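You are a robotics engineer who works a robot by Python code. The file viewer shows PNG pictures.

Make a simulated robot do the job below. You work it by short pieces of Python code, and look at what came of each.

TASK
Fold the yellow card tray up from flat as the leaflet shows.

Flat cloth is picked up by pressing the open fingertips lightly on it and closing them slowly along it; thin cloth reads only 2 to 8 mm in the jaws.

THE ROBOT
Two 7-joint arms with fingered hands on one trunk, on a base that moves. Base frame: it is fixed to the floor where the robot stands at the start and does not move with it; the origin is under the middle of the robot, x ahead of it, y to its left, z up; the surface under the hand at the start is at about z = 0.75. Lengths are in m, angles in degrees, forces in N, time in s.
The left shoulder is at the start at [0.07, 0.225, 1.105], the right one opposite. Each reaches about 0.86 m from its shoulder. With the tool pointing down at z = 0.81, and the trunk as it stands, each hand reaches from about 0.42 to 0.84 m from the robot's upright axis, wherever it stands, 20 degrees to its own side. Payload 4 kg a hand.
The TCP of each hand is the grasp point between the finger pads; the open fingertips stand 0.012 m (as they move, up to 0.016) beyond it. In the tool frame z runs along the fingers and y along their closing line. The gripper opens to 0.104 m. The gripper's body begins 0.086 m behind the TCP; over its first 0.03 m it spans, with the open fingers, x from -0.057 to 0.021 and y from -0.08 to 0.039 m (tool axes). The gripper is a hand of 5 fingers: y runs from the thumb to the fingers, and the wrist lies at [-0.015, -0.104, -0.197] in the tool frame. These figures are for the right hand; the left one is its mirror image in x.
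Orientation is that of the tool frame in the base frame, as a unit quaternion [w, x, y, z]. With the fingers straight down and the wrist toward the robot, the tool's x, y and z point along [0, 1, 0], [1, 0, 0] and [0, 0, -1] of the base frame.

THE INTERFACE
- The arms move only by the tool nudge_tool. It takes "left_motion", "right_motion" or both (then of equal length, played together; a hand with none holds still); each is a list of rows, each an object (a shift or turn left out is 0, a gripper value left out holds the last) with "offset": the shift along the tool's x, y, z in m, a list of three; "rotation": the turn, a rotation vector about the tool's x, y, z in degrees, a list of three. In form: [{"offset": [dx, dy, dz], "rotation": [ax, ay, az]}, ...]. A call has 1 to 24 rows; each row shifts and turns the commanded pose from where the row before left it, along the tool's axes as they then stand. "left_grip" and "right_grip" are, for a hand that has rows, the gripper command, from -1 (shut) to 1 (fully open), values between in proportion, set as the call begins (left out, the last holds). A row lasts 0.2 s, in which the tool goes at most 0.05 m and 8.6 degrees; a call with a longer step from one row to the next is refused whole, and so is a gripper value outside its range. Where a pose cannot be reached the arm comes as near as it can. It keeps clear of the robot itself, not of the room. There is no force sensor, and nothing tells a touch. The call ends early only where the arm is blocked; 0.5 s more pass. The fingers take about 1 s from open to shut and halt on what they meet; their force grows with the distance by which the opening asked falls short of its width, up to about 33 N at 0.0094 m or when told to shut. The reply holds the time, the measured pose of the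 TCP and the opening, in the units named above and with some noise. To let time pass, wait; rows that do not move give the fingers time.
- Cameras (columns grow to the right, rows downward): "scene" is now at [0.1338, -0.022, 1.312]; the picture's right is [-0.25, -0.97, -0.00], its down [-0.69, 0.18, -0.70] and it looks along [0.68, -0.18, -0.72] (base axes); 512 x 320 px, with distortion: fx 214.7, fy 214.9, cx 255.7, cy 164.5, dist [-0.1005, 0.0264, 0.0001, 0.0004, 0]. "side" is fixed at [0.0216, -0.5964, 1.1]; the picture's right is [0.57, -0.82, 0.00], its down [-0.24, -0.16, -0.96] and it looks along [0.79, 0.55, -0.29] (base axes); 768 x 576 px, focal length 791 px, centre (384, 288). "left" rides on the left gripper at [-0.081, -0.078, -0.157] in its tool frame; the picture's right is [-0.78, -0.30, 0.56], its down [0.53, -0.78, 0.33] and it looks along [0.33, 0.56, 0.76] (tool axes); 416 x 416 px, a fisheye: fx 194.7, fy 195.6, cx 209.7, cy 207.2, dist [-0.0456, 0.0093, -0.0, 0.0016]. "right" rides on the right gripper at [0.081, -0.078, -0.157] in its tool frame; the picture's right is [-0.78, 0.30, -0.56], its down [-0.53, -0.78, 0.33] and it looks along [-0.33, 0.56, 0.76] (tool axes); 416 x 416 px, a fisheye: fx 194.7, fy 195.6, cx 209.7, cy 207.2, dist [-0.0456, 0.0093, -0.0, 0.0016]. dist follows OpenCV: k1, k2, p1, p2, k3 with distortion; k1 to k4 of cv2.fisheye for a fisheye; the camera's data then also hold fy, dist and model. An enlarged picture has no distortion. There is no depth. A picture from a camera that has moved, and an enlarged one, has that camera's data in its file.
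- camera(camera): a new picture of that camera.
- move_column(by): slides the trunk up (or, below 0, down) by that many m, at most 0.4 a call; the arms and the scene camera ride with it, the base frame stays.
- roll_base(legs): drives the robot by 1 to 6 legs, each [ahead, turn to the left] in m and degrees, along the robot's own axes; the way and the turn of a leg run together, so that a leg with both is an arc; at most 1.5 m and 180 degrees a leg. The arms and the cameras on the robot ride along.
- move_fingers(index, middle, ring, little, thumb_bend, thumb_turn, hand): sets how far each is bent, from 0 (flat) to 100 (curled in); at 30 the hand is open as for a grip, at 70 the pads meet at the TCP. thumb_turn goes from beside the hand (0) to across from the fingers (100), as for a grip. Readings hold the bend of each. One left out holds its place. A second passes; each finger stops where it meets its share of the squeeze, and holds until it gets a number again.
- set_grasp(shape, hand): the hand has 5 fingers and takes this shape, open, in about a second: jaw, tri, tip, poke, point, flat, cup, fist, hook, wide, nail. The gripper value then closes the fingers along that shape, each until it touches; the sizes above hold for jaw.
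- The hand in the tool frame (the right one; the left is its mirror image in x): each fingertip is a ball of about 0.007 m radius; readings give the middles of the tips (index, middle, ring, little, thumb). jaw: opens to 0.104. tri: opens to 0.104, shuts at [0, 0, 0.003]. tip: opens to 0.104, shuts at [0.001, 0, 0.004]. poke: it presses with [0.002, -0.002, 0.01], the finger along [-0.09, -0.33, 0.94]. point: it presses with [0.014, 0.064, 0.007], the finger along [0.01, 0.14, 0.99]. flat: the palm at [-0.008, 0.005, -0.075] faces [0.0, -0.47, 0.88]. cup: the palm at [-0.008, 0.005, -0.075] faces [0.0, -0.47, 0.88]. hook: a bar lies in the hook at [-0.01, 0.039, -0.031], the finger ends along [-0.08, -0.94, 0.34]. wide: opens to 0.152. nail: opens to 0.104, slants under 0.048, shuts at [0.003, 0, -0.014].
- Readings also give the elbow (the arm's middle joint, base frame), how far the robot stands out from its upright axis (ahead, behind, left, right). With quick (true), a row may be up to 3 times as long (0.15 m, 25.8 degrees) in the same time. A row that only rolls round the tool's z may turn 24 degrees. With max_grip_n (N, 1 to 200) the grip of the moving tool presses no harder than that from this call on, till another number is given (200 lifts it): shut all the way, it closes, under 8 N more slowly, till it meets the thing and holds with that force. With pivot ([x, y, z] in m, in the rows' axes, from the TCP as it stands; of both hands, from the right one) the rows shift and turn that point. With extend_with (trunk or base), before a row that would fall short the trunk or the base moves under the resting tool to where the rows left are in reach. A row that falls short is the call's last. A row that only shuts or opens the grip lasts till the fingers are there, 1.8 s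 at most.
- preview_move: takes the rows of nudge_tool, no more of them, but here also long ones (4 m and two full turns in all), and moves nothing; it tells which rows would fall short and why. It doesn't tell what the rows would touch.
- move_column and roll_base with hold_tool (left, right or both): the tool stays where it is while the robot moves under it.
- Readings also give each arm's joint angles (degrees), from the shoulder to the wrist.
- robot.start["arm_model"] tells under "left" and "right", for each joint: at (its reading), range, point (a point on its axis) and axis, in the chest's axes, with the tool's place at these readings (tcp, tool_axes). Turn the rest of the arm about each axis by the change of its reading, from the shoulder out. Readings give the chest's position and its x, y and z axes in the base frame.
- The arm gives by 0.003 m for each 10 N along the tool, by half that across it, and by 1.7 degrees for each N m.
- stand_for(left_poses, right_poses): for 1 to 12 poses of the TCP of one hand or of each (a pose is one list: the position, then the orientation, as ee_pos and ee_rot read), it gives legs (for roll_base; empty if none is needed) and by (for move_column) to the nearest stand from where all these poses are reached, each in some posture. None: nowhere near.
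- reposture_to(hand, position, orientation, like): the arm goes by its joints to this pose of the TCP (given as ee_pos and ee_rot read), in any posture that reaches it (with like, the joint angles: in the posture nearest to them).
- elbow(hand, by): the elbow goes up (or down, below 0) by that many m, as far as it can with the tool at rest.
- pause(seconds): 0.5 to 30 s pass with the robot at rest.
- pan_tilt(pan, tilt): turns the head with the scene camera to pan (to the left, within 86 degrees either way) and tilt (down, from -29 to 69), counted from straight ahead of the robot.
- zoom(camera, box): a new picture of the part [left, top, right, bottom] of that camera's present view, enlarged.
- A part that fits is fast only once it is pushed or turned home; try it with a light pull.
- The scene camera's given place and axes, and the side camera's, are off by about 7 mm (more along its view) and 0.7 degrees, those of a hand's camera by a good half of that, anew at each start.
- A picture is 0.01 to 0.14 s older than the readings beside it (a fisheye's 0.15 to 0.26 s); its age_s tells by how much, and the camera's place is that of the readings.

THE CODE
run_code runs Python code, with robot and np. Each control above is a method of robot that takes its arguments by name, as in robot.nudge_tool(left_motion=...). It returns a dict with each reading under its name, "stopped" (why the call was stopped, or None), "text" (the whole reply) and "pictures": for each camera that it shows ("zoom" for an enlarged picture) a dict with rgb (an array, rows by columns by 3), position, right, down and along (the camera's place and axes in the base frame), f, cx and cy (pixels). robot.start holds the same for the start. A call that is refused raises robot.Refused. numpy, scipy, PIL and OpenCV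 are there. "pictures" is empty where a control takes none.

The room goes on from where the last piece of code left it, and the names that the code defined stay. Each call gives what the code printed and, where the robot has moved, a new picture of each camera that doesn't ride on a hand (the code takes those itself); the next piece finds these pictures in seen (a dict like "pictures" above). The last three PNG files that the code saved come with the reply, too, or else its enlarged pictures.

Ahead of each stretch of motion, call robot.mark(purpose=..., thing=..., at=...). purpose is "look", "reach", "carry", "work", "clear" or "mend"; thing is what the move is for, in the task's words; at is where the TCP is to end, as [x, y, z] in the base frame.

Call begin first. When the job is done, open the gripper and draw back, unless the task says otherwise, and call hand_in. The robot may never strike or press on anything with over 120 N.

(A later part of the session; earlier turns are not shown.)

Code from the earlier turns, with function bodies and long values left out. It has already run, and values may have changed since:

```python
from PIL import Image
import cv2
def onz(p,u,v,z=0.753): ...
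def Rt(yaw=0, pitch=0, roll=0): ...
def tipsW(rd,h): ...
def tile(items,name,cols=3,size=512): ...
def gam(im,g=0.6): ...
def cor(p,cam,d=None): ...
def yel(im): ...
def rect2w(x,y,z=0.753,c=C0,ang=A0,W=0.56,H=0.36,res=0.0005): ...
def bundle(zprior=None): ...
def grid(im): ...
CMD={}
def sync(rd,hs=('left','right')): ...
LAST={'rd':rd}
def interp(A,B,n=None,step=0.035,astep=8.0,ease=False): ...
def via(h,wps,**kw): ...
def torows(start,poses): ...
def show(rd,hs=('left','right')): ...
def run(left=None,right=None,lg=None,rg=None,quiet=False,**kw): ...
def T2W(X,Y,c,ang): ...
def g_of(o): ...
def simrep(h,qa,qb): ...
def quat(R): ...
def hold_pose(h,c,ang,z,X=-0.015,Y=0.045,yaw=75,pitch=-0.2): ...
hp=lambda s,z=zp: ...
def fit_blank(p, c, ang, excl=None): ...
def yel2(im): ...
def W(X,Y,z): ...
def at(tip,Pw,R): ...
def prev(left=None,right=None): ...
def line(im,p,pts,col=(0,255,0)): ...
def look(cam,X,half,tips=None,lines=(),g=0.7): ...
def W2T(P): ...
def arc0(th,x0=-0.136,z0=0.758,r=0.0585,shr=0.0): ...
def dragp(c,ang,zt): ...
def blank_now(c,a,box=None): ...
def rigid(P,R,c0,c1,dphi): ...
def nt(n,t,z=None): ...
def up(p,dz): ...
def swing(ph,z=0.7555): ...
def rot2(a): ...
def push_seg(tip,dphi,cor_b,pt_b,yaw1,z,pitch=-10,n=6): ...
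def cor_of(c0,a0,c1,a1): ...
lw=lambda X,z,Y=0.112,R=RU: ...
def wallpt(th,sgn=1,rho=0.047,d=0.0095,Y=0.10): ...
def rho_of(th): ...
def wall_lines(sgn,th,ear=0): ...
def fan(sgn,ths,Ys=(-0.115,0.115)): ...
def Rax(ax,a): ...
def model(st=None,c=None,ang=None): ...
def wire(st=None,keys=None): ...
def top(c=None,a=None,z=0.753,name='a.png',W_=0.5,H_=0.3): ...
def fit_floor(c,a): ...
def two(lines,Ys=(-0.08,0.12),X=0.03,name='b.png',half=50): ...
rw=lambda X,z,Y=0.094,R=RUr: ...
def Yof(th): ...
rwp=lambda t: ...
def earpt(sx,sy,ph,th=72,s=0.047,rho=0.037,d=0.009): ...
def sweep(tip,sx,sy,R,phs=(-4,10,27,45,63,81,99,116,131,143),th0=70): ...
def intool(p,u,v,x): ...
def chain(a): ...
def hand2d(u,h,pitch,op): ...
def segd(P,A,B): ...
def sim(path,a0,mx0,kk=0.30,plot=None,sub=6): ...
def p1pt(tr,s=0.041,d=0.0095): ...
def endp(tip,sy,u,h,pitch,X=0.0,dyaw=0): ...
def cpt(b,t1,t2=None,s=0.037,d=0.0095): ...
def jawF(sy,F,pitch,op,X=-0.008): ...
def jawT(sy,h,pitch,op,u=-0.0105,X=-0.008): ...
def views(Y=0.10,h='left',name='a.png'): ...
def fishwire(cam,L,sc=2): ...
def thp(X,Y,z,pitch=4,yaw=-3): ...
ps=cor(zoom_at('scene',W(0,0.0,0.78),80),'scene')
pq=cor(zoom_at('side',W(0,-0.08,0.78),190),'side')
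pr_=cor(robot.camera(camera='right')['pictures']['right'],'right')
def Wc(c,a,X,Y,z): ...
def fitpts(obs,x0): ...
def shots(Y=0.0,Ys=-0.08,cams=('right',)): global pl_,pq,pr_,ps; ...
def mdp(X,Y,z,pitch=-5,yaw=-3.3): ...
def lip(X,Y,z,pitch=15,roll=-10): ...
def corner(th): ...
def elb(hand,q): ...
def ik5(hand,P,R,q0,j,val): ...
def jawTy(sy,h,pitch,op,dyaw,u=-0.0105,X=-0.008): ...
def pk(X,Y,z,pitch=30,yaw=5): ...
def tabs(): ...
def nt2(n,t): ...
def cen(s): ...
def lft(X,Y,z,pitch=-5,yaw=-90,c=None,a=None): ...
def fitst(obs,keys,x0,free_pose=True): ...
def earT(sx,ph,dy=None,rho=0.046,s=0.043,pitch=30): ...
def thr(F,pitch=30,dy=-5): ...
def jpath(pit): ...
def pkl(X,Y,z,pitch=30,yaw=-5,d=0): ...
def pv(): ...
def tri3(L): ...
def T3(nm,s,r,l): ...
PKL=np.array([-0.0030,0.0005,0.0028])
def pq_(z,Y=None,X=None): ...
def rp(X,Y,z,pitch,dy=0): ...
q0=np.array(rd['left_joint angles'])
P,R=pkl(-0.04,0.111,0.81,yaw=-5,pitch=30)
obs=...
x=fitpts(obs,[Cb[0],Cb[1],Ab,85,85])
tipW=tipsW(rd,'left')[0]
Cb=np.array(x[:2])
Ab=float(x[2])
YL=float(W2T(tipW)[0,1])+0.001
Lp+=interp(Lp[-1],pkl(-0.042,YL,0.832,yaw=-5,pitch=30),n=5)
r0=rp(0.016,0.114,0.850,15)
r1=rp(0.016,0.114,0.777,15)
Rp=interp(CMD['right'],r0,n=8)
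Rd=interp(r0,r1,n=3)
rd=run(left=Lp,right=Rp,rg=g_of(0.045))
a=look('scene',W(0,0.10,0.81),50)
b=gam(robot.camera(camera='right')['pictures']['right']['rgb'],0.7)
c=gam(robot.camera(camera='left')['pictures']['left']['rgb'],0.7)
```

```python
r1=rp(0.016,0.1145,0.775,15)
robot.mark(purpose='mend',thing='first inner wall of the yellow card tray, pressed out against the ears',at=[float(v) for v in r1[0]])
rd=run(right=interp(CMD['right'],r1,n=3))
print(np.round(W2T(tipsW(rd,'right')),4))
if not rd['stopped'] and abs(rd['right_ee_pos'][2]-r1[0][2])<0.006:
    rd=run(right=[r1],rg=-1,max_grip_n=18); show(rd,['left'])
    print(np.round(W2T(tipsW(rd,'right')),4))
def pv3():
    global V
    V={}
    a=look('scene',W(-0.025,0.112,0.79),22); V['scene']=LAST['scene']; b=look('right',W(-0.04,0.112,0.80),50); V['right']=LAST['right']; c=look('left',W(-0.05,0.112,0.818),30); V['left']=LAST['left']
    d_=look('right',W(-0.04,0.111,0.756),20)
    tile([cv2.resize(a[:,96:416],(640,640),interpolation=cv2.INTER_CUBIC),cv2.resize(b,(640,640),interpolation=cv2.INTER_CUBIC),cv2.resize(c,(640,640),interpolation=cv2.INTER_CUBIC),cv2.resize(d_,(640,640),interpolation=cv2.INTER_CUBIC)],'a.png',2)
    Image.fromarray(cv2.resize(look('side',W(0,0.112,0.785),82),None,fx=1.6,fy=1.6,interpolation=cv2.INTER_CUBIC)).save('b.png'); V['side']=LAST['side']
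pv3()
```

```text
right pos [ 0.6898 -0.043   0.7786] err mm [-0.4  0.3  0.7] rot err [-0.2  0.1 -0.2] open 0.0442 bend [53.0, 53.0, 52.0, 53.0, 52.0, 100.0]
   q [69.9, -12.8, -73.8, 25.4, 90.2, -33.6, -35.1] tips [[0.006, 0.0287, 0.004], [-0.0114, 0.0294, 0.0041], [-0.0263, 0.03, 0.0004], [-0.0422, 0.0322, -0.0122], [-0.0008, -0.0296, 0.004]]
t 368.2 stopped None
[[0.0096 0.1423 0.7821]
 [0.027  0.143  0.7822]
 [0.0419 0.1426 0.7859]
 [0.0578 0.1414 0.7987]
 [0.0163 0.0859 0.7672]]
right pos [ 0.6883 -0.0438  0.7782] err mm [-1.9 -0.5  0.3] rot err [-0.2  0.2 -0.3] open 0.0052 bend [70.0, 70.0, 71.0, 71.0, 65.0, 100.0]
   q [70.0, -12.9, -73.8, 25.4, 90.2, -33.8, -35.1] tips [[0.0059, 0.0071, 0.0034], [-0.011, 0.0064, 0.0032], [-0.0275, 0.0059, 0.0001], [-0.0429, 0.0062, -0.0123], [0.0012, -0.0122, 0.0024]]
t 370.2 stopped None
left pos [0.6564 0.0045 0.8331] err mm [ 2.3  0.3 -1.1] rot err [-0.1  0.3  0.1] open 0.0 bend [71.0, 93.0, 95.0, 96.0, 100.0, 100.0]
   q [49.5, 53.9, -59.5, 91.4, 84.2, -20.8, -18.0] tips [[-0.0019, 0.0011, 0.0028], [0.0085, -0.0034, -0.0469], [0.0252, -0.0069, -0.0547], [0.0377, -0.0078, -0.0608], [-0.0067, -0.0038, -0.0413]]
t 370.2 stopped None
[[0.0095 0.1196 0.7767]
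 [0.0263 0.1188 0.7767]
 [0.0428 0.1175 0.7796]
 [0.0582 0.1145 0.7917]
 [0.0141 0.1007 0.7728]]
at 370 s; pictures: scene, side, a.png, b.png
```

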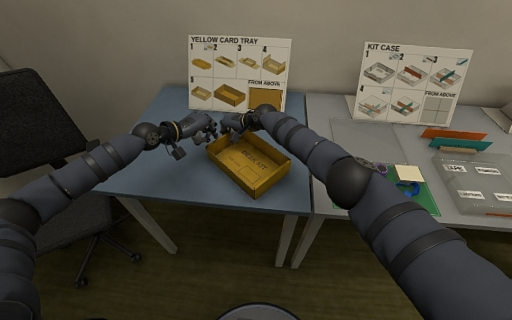

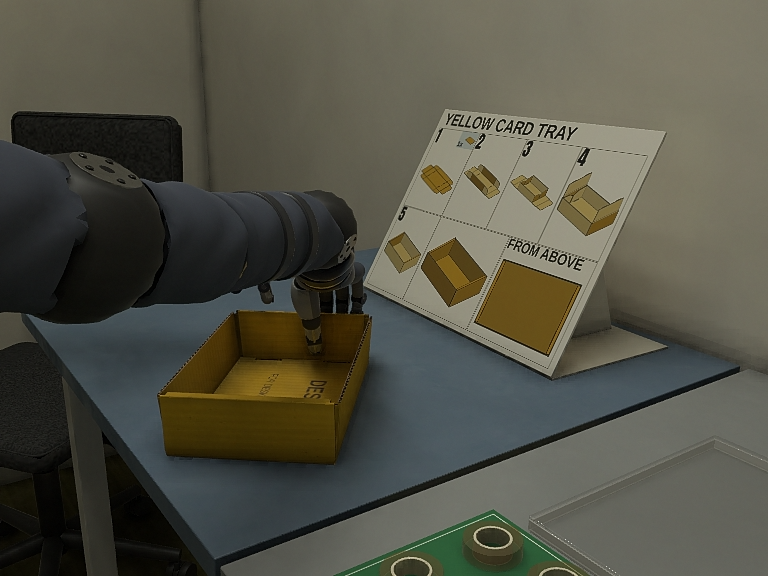

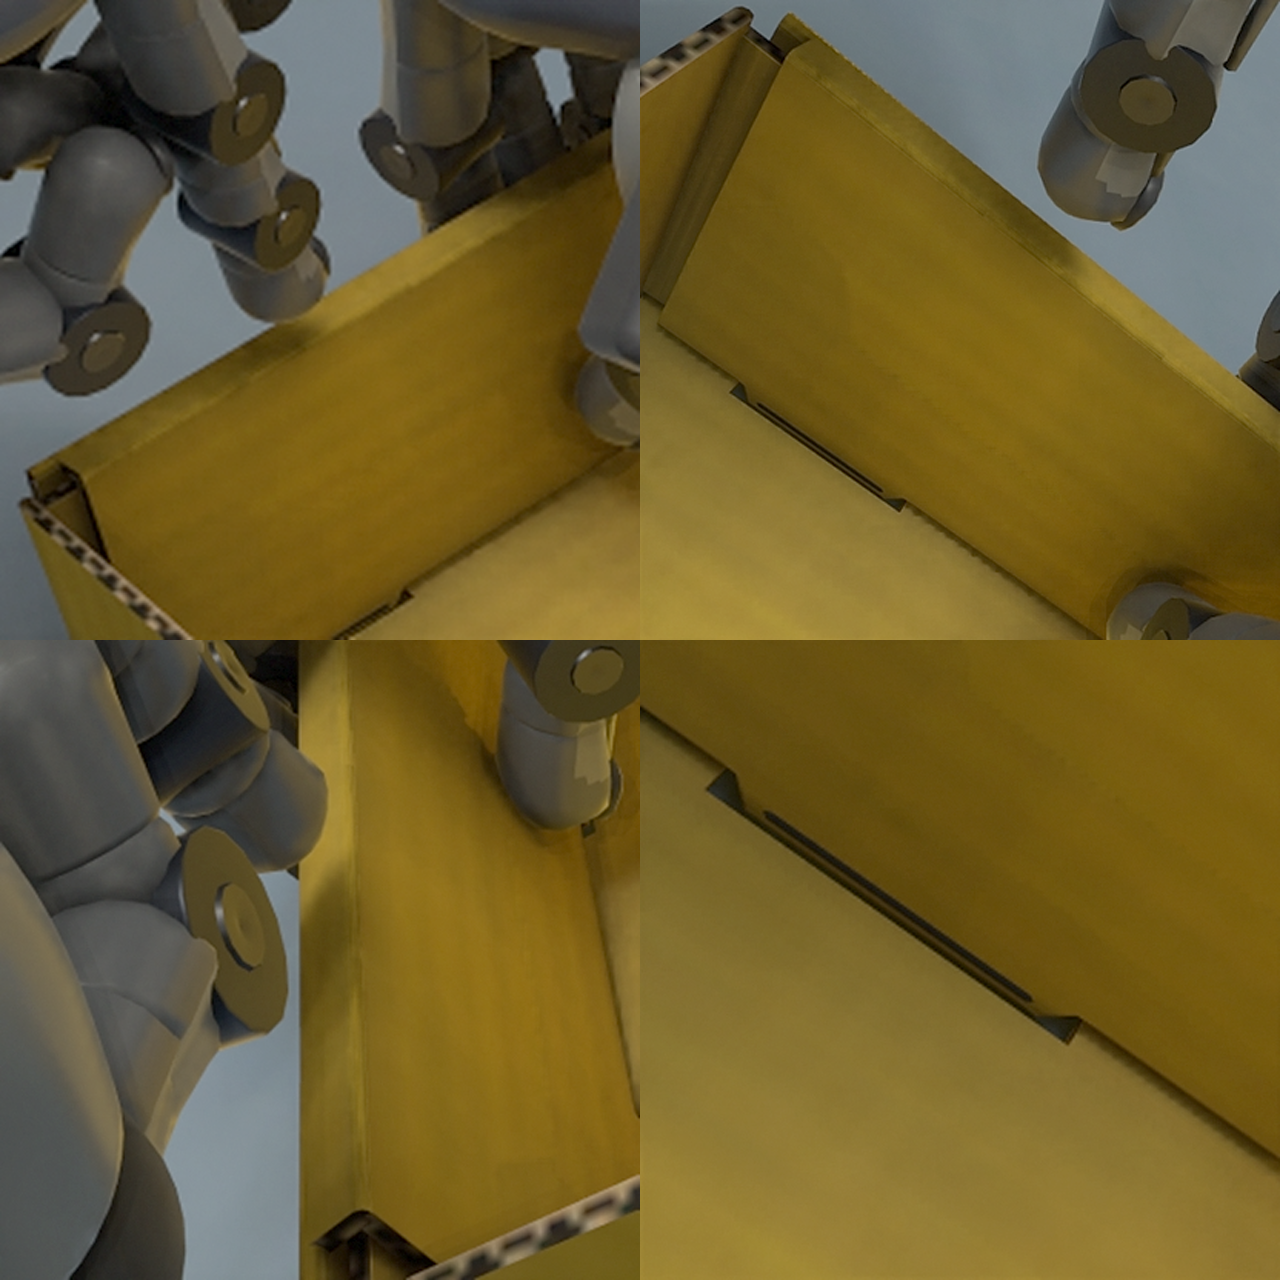

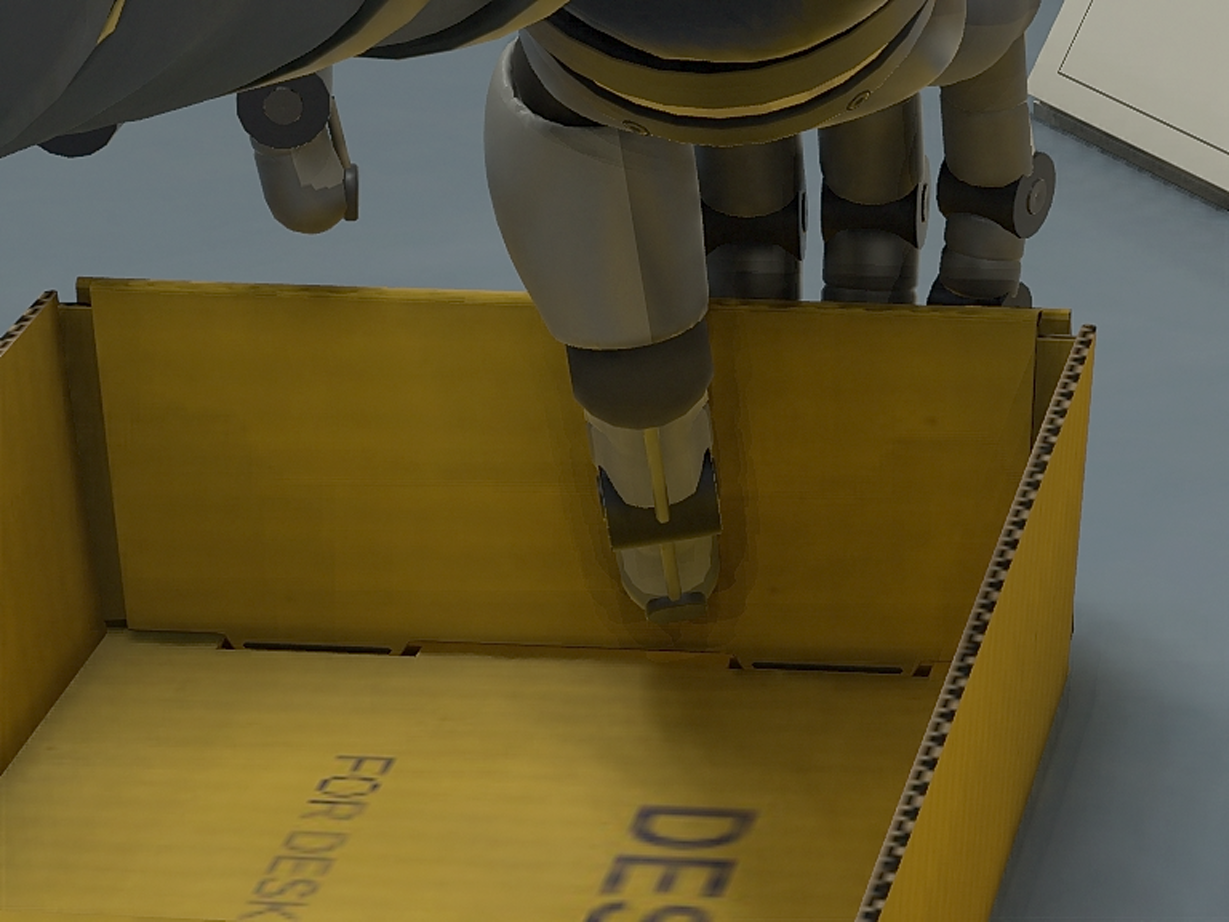

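```python
e,r1_=tri3([(V['scene'],(138,237)),(V['right'],(94.9,36.4)),(V['left'],(237.9,371.2)),(V['side'],(56.9,181.3))])
f_,r2=tri3([(V['scene'],(234.5,138.5)),(V['right'],(293.8,111)),(V['left'],(177.5,111.8)),(V['side'],(193,121))])
print('edge',W2T(e).round(4),r1_,'tip',W2T(f_).round(4),r2)
# direction of the edge from a second point on it in three cameras
dirs=[]
for cam,a_,b_ in (('scene',(138,237),(96+480*.5,238*.5)),('right',(94.9,36.4),((1160-640)*.65,352*.65)),('left',(237.9,371.2),(351*.65,60*.65))):
    A=np.ravel(onz(V[cam],*a_,e[2]));B=np.ravel(onz(V[cam],*b_,e[2])); d=B-A; dirs.append(np.degrees(np.arctan2(d[1],d[0]))); print(cam,dirs[-1]-Ab,np.linalg.norm(d))
an=np.mean(dirs); ex=np.array([np.cos(np.radians(an)),np.sin(np.radians(an)),0]); ey=np.array([-ex[1],ex[0],0])
print('tip rel edge: along',(f_-e)@ex,'out',(f_-e)@ey,'up',f_[2]-e[2])
```

```text
edge [[-0.0752  0.1199  0.8138]] [-0.2  1.7  0.9  0.9 -1.3 -0.6 -1.  -0.3] tip [[-0.0398  0.1137  0.8306]] [-0.3  1.2  0.5  0.9 -1.5 -0.7 -0.6  0.2]
scene -6.979677473793302 0.07217157930538937
right -6.578431075055299 0.05896778682700009
left -7.52387365541685 0.07092970783881312
tip rel edge: along 0.03595942470462975 out -0.0018463408731741798 up 0.016842609758109917
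at 370 s; pictures: none, as the robot has not moved
```

```python
Pl,Rl=CMD['left']; Pl0=Pl+ey*0.0036
pp=[(Pl0+[0,0,-dz],Rl) for dz in (0.005,0.011,0.016,0.020,0.023,0.0255)]
robot.mark(purpose='work',thing='top of the first inner wall, tabs home into their slots',at=[float(v) for v in pp[-1][0]])
rd=run(left=pp); show(rd,['right'])
print(np.round(W2T(tipsW(rd,'left'))[0],4))
pv3()
```

```text
left pos [0.6599 0.0047 0.8191] err mm [ 2.6 -1.2 10.4] rot err [-0.8 -0.3  0.2] open 0.0 bend [71.0, 93.0, 95.0, 96.0, 100.0, 100.0]
   q [47.5, 52.8, -58.7, 89.0, 88.7, -19.0, -24.5] tips [[-0.0015, 0.0, 0.0025], [0.0085, -0.0034, -0.0469], [0.0252, -0.0069, -0.0547], [0.0377, -0.0078, -0.0608], [-0.0067, -0.0038, -0.0413]]
t 371.8 stopped None
right pos [ 0.6889 -0.0433  0.7785] err mm [-1.3 -0.   0.6] rot err [-0.3  0.1 -0.2] open 0.0027 bend [70.0, 70.0, 71.0, 71.0, 65.0, 100.0]
   q [69.8, -13.0, -73.7, 24.9, 90.4, -33.6, -35.5] tips [[0.0059, 0.0071, 0.0034], [-0.0111, 0.0052, 0.0027], [-0.0275, 0.0059, 0.0001], [-0.0424, 0.0041, -0.0121], [0.0012, -0.0122, 0.0024]]
t 371.8 stopped None
[-0.0395  0.1156  0.817 ]
at 372 s; pictures: scene, side, a.png, b.png
```

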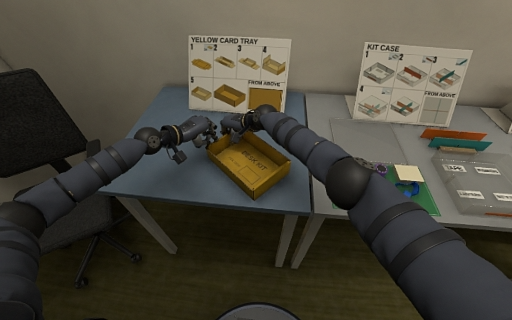

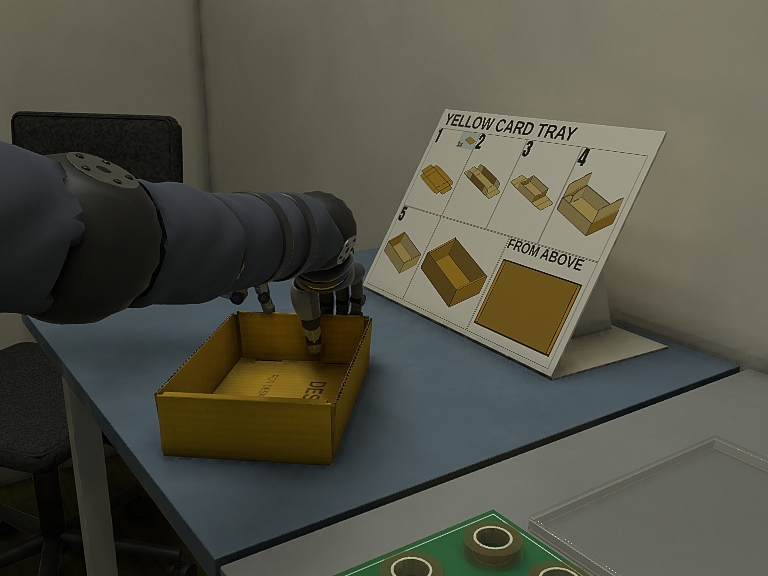

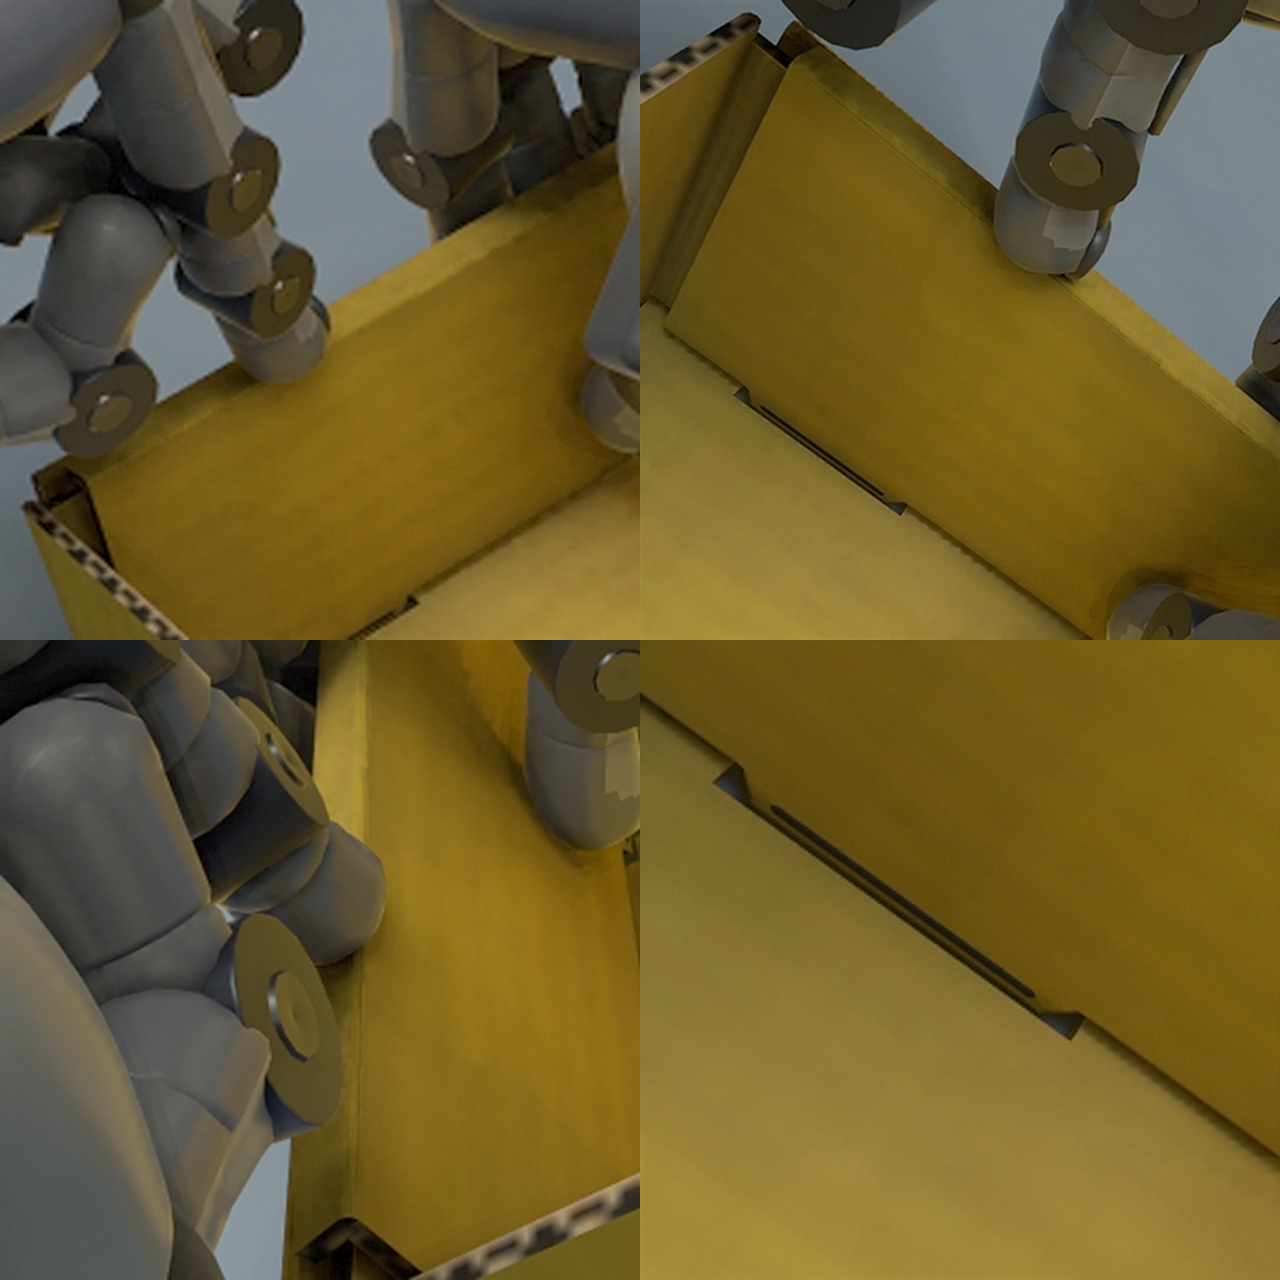

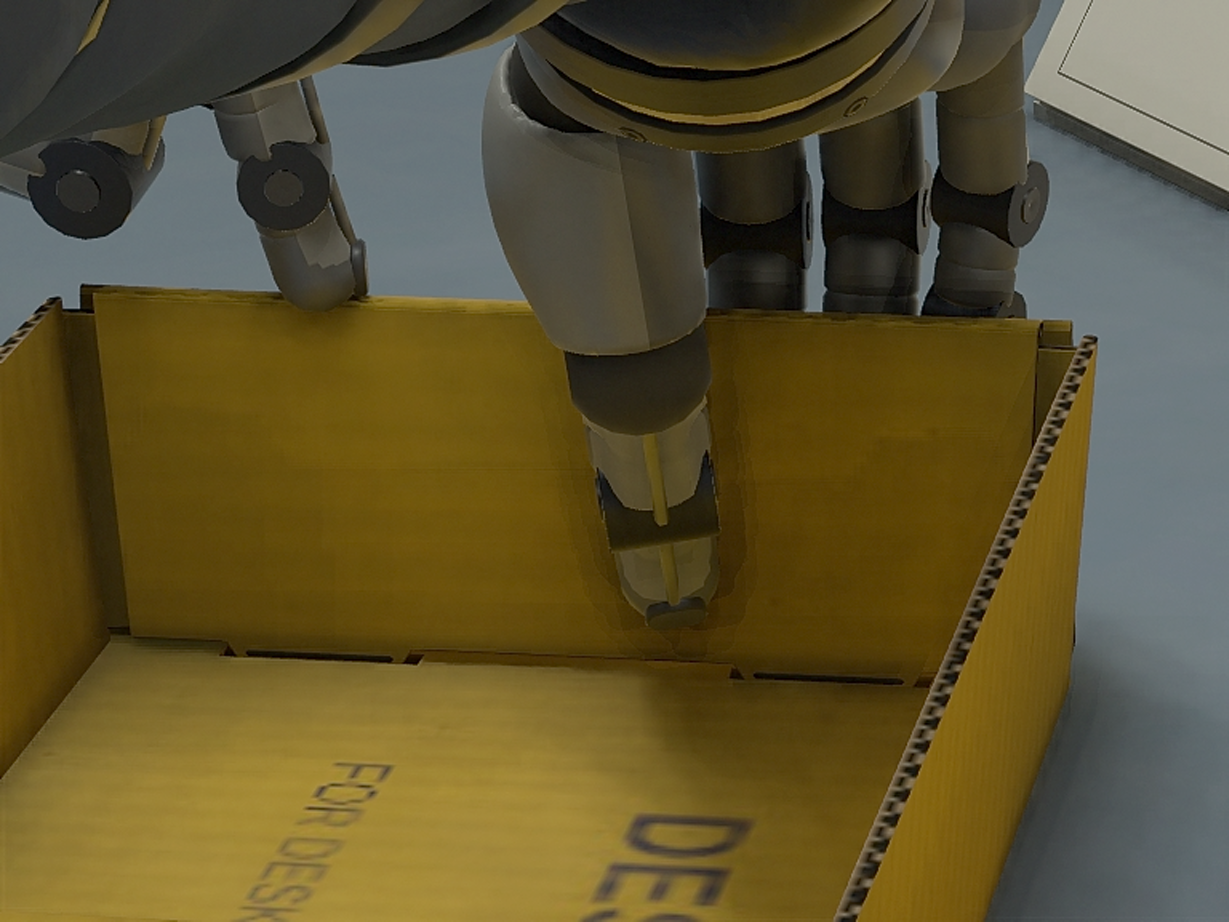

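```python
robot.mark(purpose='work',thing='top of the first inner wall, tabs home into their slots',at=[float(v) for v in CMD['left'][0]])
rd=run(left=[up(CMD['left'],-0.002)]*2,right=[CMD['right']]*2,max_grip_n=10)
print(np.round(W2T(tipsW(rd,'left'))[0],4)); print(np.round(W2T(tipsW(rd,'right')),4))
pv3()
```

```text
left pos [0.6602 0.0046 0.8188] err mm [ 2.9 -1.3 12.1] rot err [-1.  -0.4  0.4] open 0.0 bend [71.0, 93.0, 95.0, 96.0, 100.0, 100.0]
   q [47.3, 52.7, -58.5, 88.8, 89.3, -18.8, -25.2] tips [[-0.0015, 0.0, 0.0025], [0.0085, -0.0034, -0.0469], [0.0252, -0.0069, -0.0547], [0.0377, -0.0078, -0.0608], [-0.0067, -0.0038, -0.0413]]
right pos [ 0.6887 -0.043   0.7789] err mm [-1.5  0.3  1. ] rot err [-0.2  0.1 -0.4] open 0.0028 bend [69.0, 70.0, 71.0, 71.0, 65.0, 100.0]
   q [69.8, -13.0, -73.6, 24.9, 90.4, -33.6, -35.6] tips [[0.0059, 0.0071, 0.0034], [-0.0099, 0.006, 0.0039], [-0.0275, 0.0059, 0.0001], [-0.0431, 0.0062, -0.0118], [0.0001, -0.0138, 0.0031]]
t 372.7 stopped None
[-0.0392  0.1158  0.8167]
[[0.0091 0.1204 0.7774]
 [0.0249 0.1194 0.7767]
 [0.0424 0.1182 0.7804]
 [0.058  0.1153 0.792 ]
 [0.0147 0.1001 0.7724]]
at 373 s; pictures: scene, side, a.png, b.png
```

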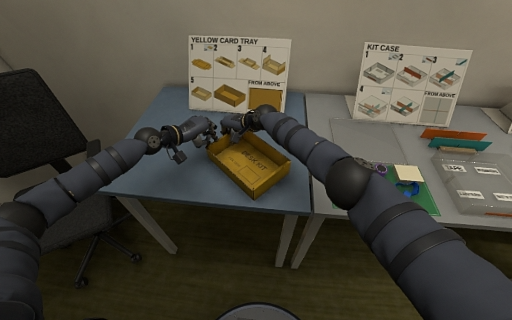

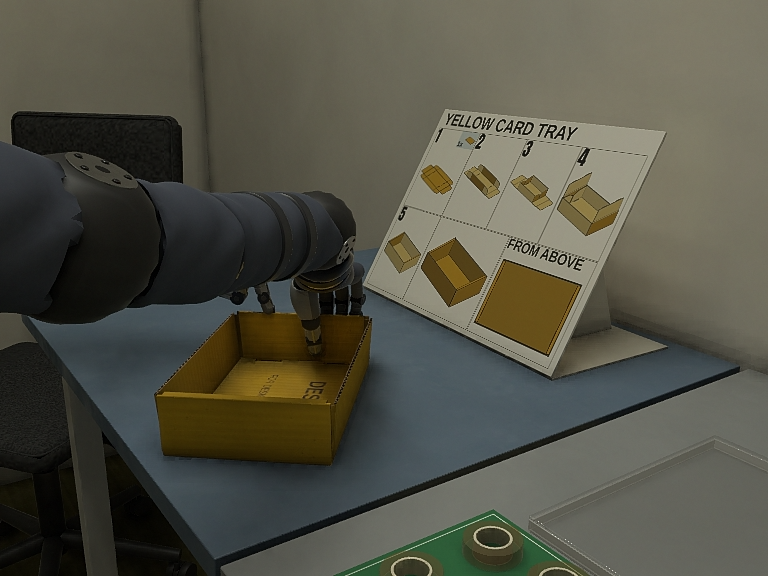

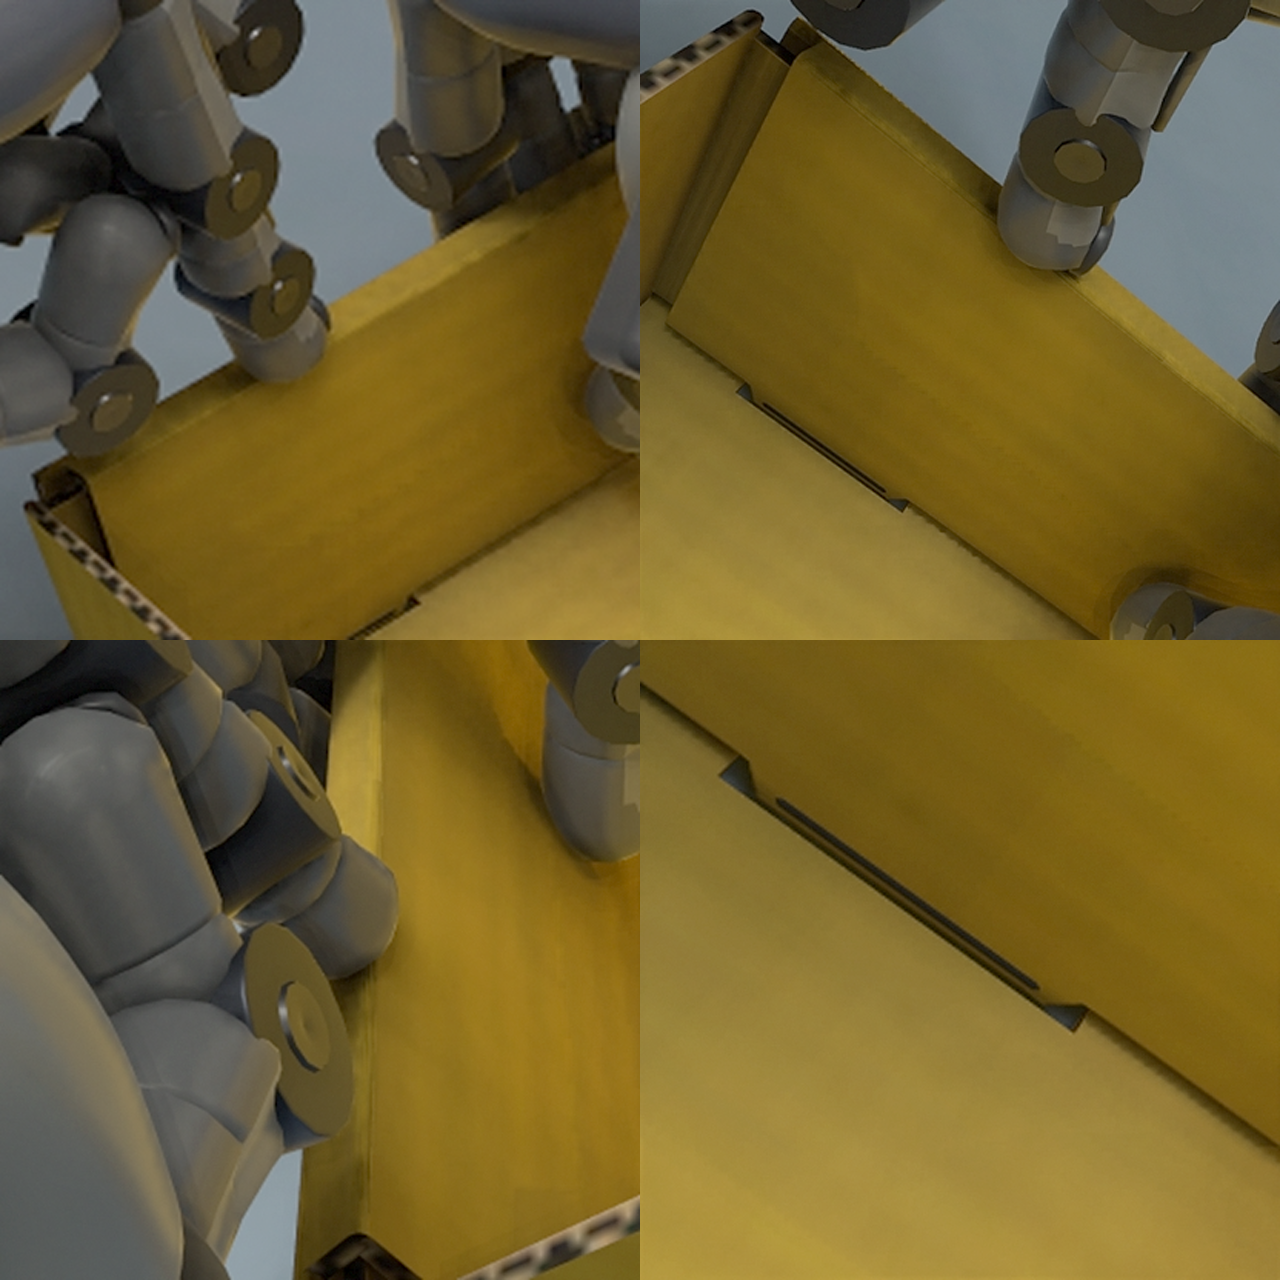

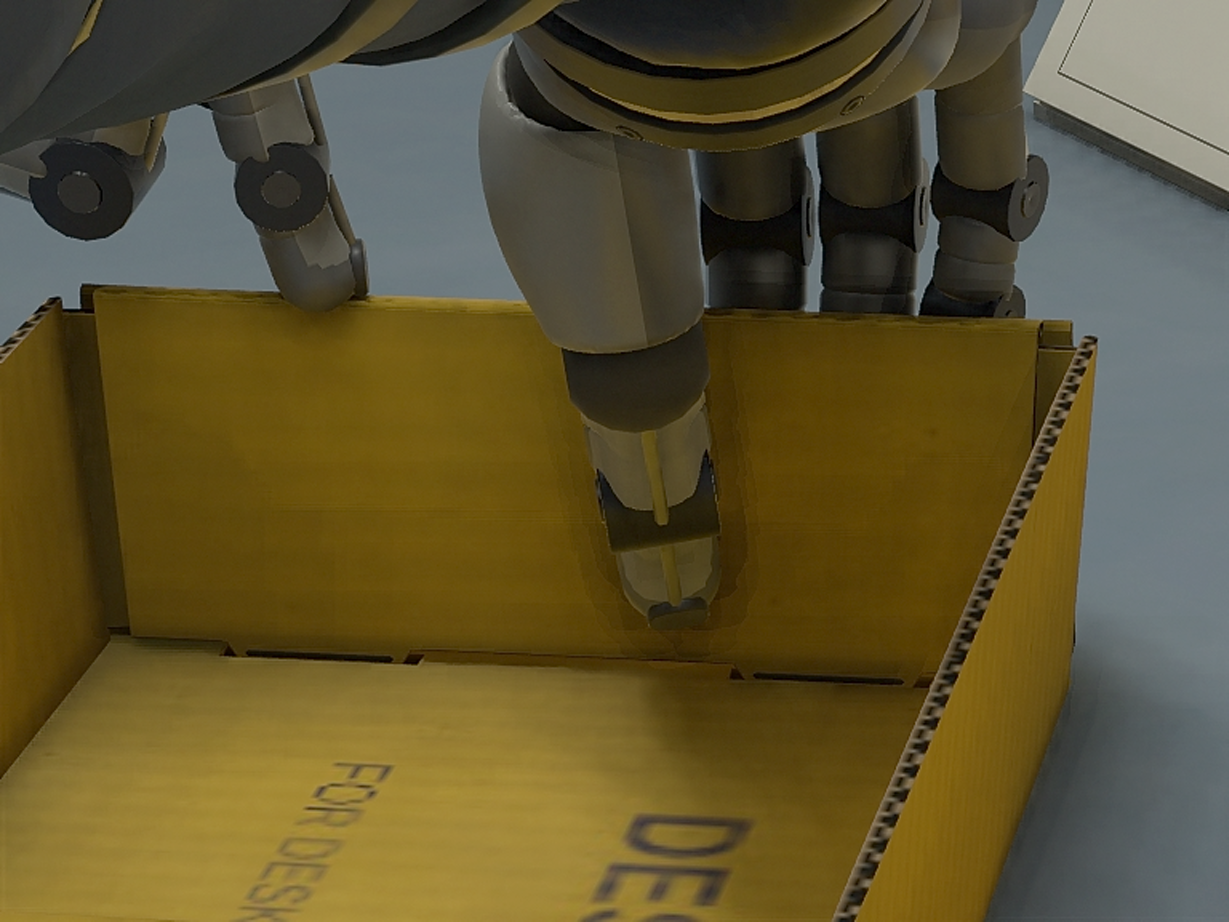

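```python
rd=run(left=[CMD['left']]*3,right=[CMD['right']]*3,rg=g_of(0.020))
print(np.round(W2T(tipsW(rd,'left'))[0],4)); print(np.round(W2T(tipsW(rd,'right')),4))
pv3()
```

```text
left pos [0.6591 0.006  0.8187] err mm [ 1.8  0.1 12. ] rot err [-0.9 -0.5  0.3] open 0.0 bend [69.0, 93.0, 95.0, 96.0, 100.0, 100.0]
   q [47.2, 52.6, -58.5, 88.6, 89.3, -18.8, -25.3] tips [[-0.0016, 0.003, 0.0037], [0.0085, -0.0034, -0.0469], [0.0252, -0.0069, -0.0547], [0.0377, -0.0078, -0.0608], [-0.0067, -0.0038, -0.0413]]
right pos [ 0.6895 -0.0437  0.7795] err mm [-0.7 -0.4  1.6] rot err [-0.2  0.1 -0.2] open 0.0186 bend [62.0, 62.0, 62.0, 63.0, 63.0, 100.0]
   q [70.0, -13.8, -73.0, 23.5, 91.0, -33.8, -37.0] tips [[0.0064, 0.0163, 0.0036], [-0.0113, 0.0166, 0.004], [-0.0279, 0.0182, -0.0011], [-0.0429, 0.019, -0.013], [0.0, -0.0184, 0.0041]]
t 375.2 stopped None
[-0.0378  0.1153  0.8171]
[[0.0096 0.1296 0.7802]
 [0.0273 0.1299 0.7799]
 [0.0439 0.1301 0.7853]
 [0.0588 0.1278 0.797 ]
 [0.0159 0.0961 0.7708]]
at 375 s; pictures: scene, side, a.png, b.png
```

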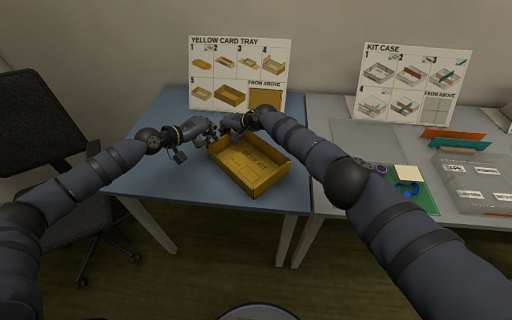

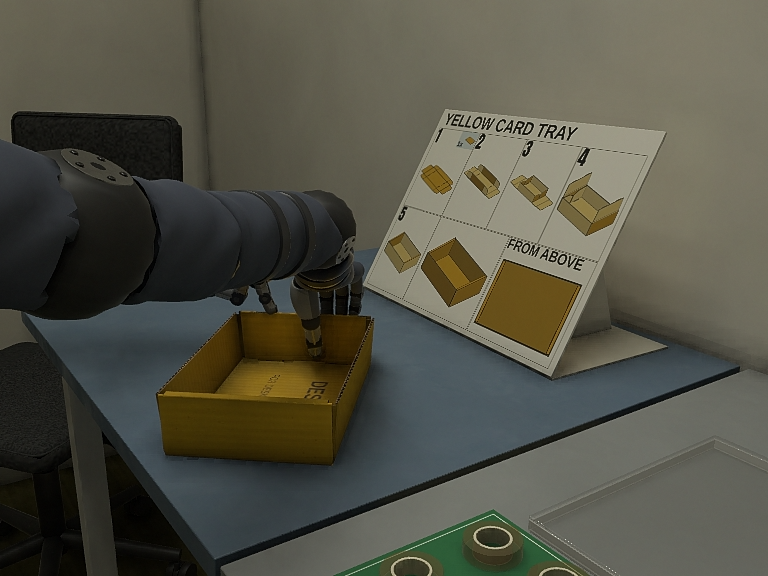

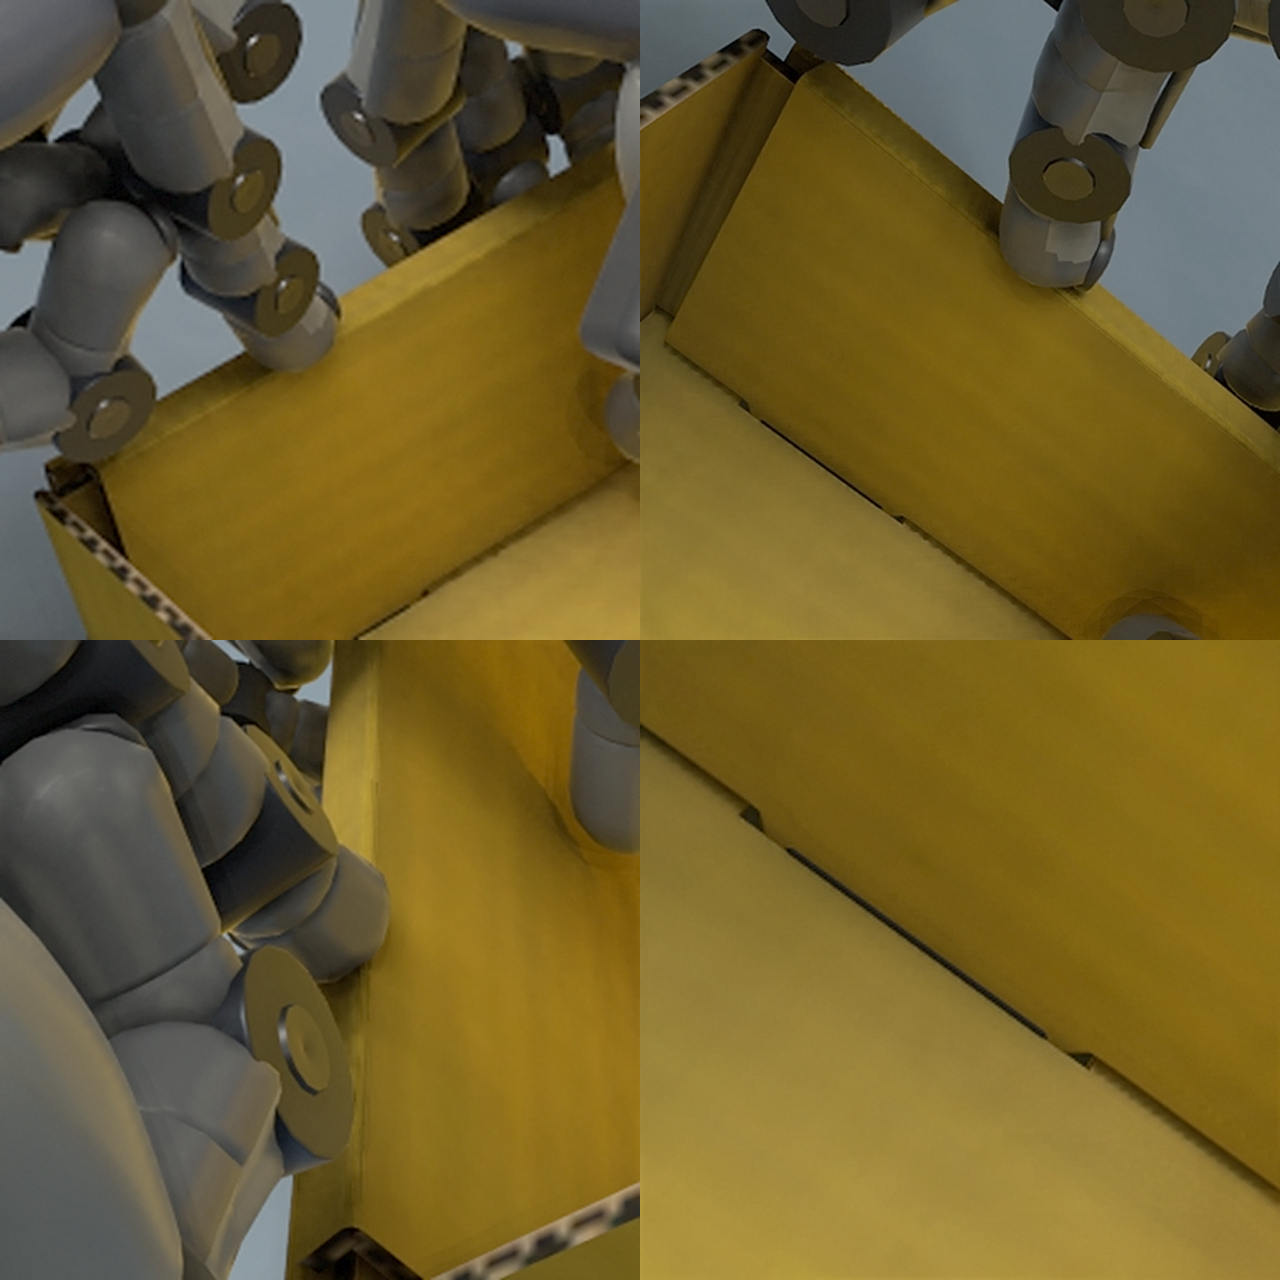

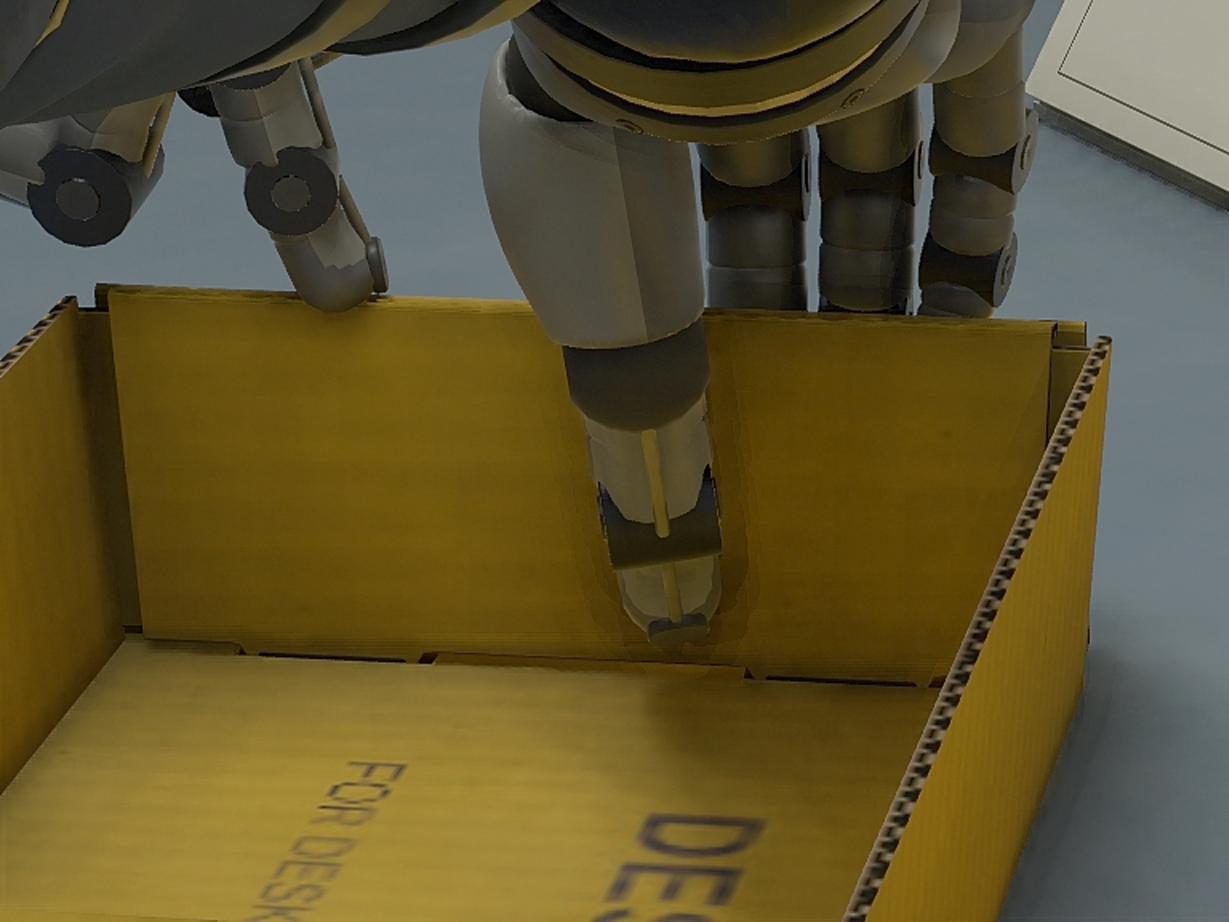

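```python
Pl,Rl=CMD['left']; Pr,Rr=CMD['right']
Lu=[(Pl+[0,0,dz],Rl) for dz in (0.008,0.020,0.040,0.060)]
Ru=[(Pr+[0,0,dz],Rr) for dz in (0.0,0.010,0.040,0.078)]
Lf=(np.array([0.47,0.17,0.93]),Rt(-50,22)); Rf=(np.array([0.44,-0.27,0.93]),Rt(25,15))
Lb=interp(Lu[-1],Lf,n=9,ease=False); Rb=interp(Ru[-1],Rf,n=9,ease=False)
if prev(left=Lu+Lb,right=Ru+Rb):
    robot.mark(purpose='clear',thing='yellow card tray',at=[float(v) for v in Rf[0]])
    rd=run(left=Lu+Lb,right=Ru+Rb,rg=0.3,max_grip_n=200)
    shots(0.0,0.0,cams=())
    Image.fromarray(cv2.resize(look('side',W(0,0.112,0.785),82),None,fx=1.6,fy=1.6,interpolation=cv2.INTER_CUBIC)).save('c.png')
```

```text
every row is in reach
left pos [0.4705 0.1717 0.9336] err mm [0.5 1.7 3.6] rot err [-0.2  0.3 -0. ] open 0.0 bend [71.0, 93.0, 95.0, 96.0, 100.0, 100.0]
   q [39.9, 108.5, -55.0, 138.7, 67.2, -12.7, 25.0] tips [[-0.0014, 0.0014, 0.0029], [0.0085, -0.0034, -0.0469], [0.0252, -0.0069, -0.0547], [0.0377, -0.0078, -0.0608], [-0.0067, -0.0038, -0.0413]]
right pos [ 0.4371 -0.2669  0.9304] err mm [-2.9  3.1  0.4] rot err [-0.3  0.1 -0.2] open 0.0692 bend [44.0, 44.0, 44.0, 45.0, 44.0, 99.0]
   q [84.1, 58.2, -84.6, 115.8, 73.1, -41.4, 17.9] tips [[0.0059, 0.0396, 0.0043], [-0.0112, 0.0411, 0.0037], [-0.0273, 0.041, 0.0001], [-0.0423, 0.0408, -0.0125], [0.0, -0.0418, 0.0035]]
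t 379.1 stopped None
at 379 s; pictures: scene, side, a.png, b.png, c.png
```

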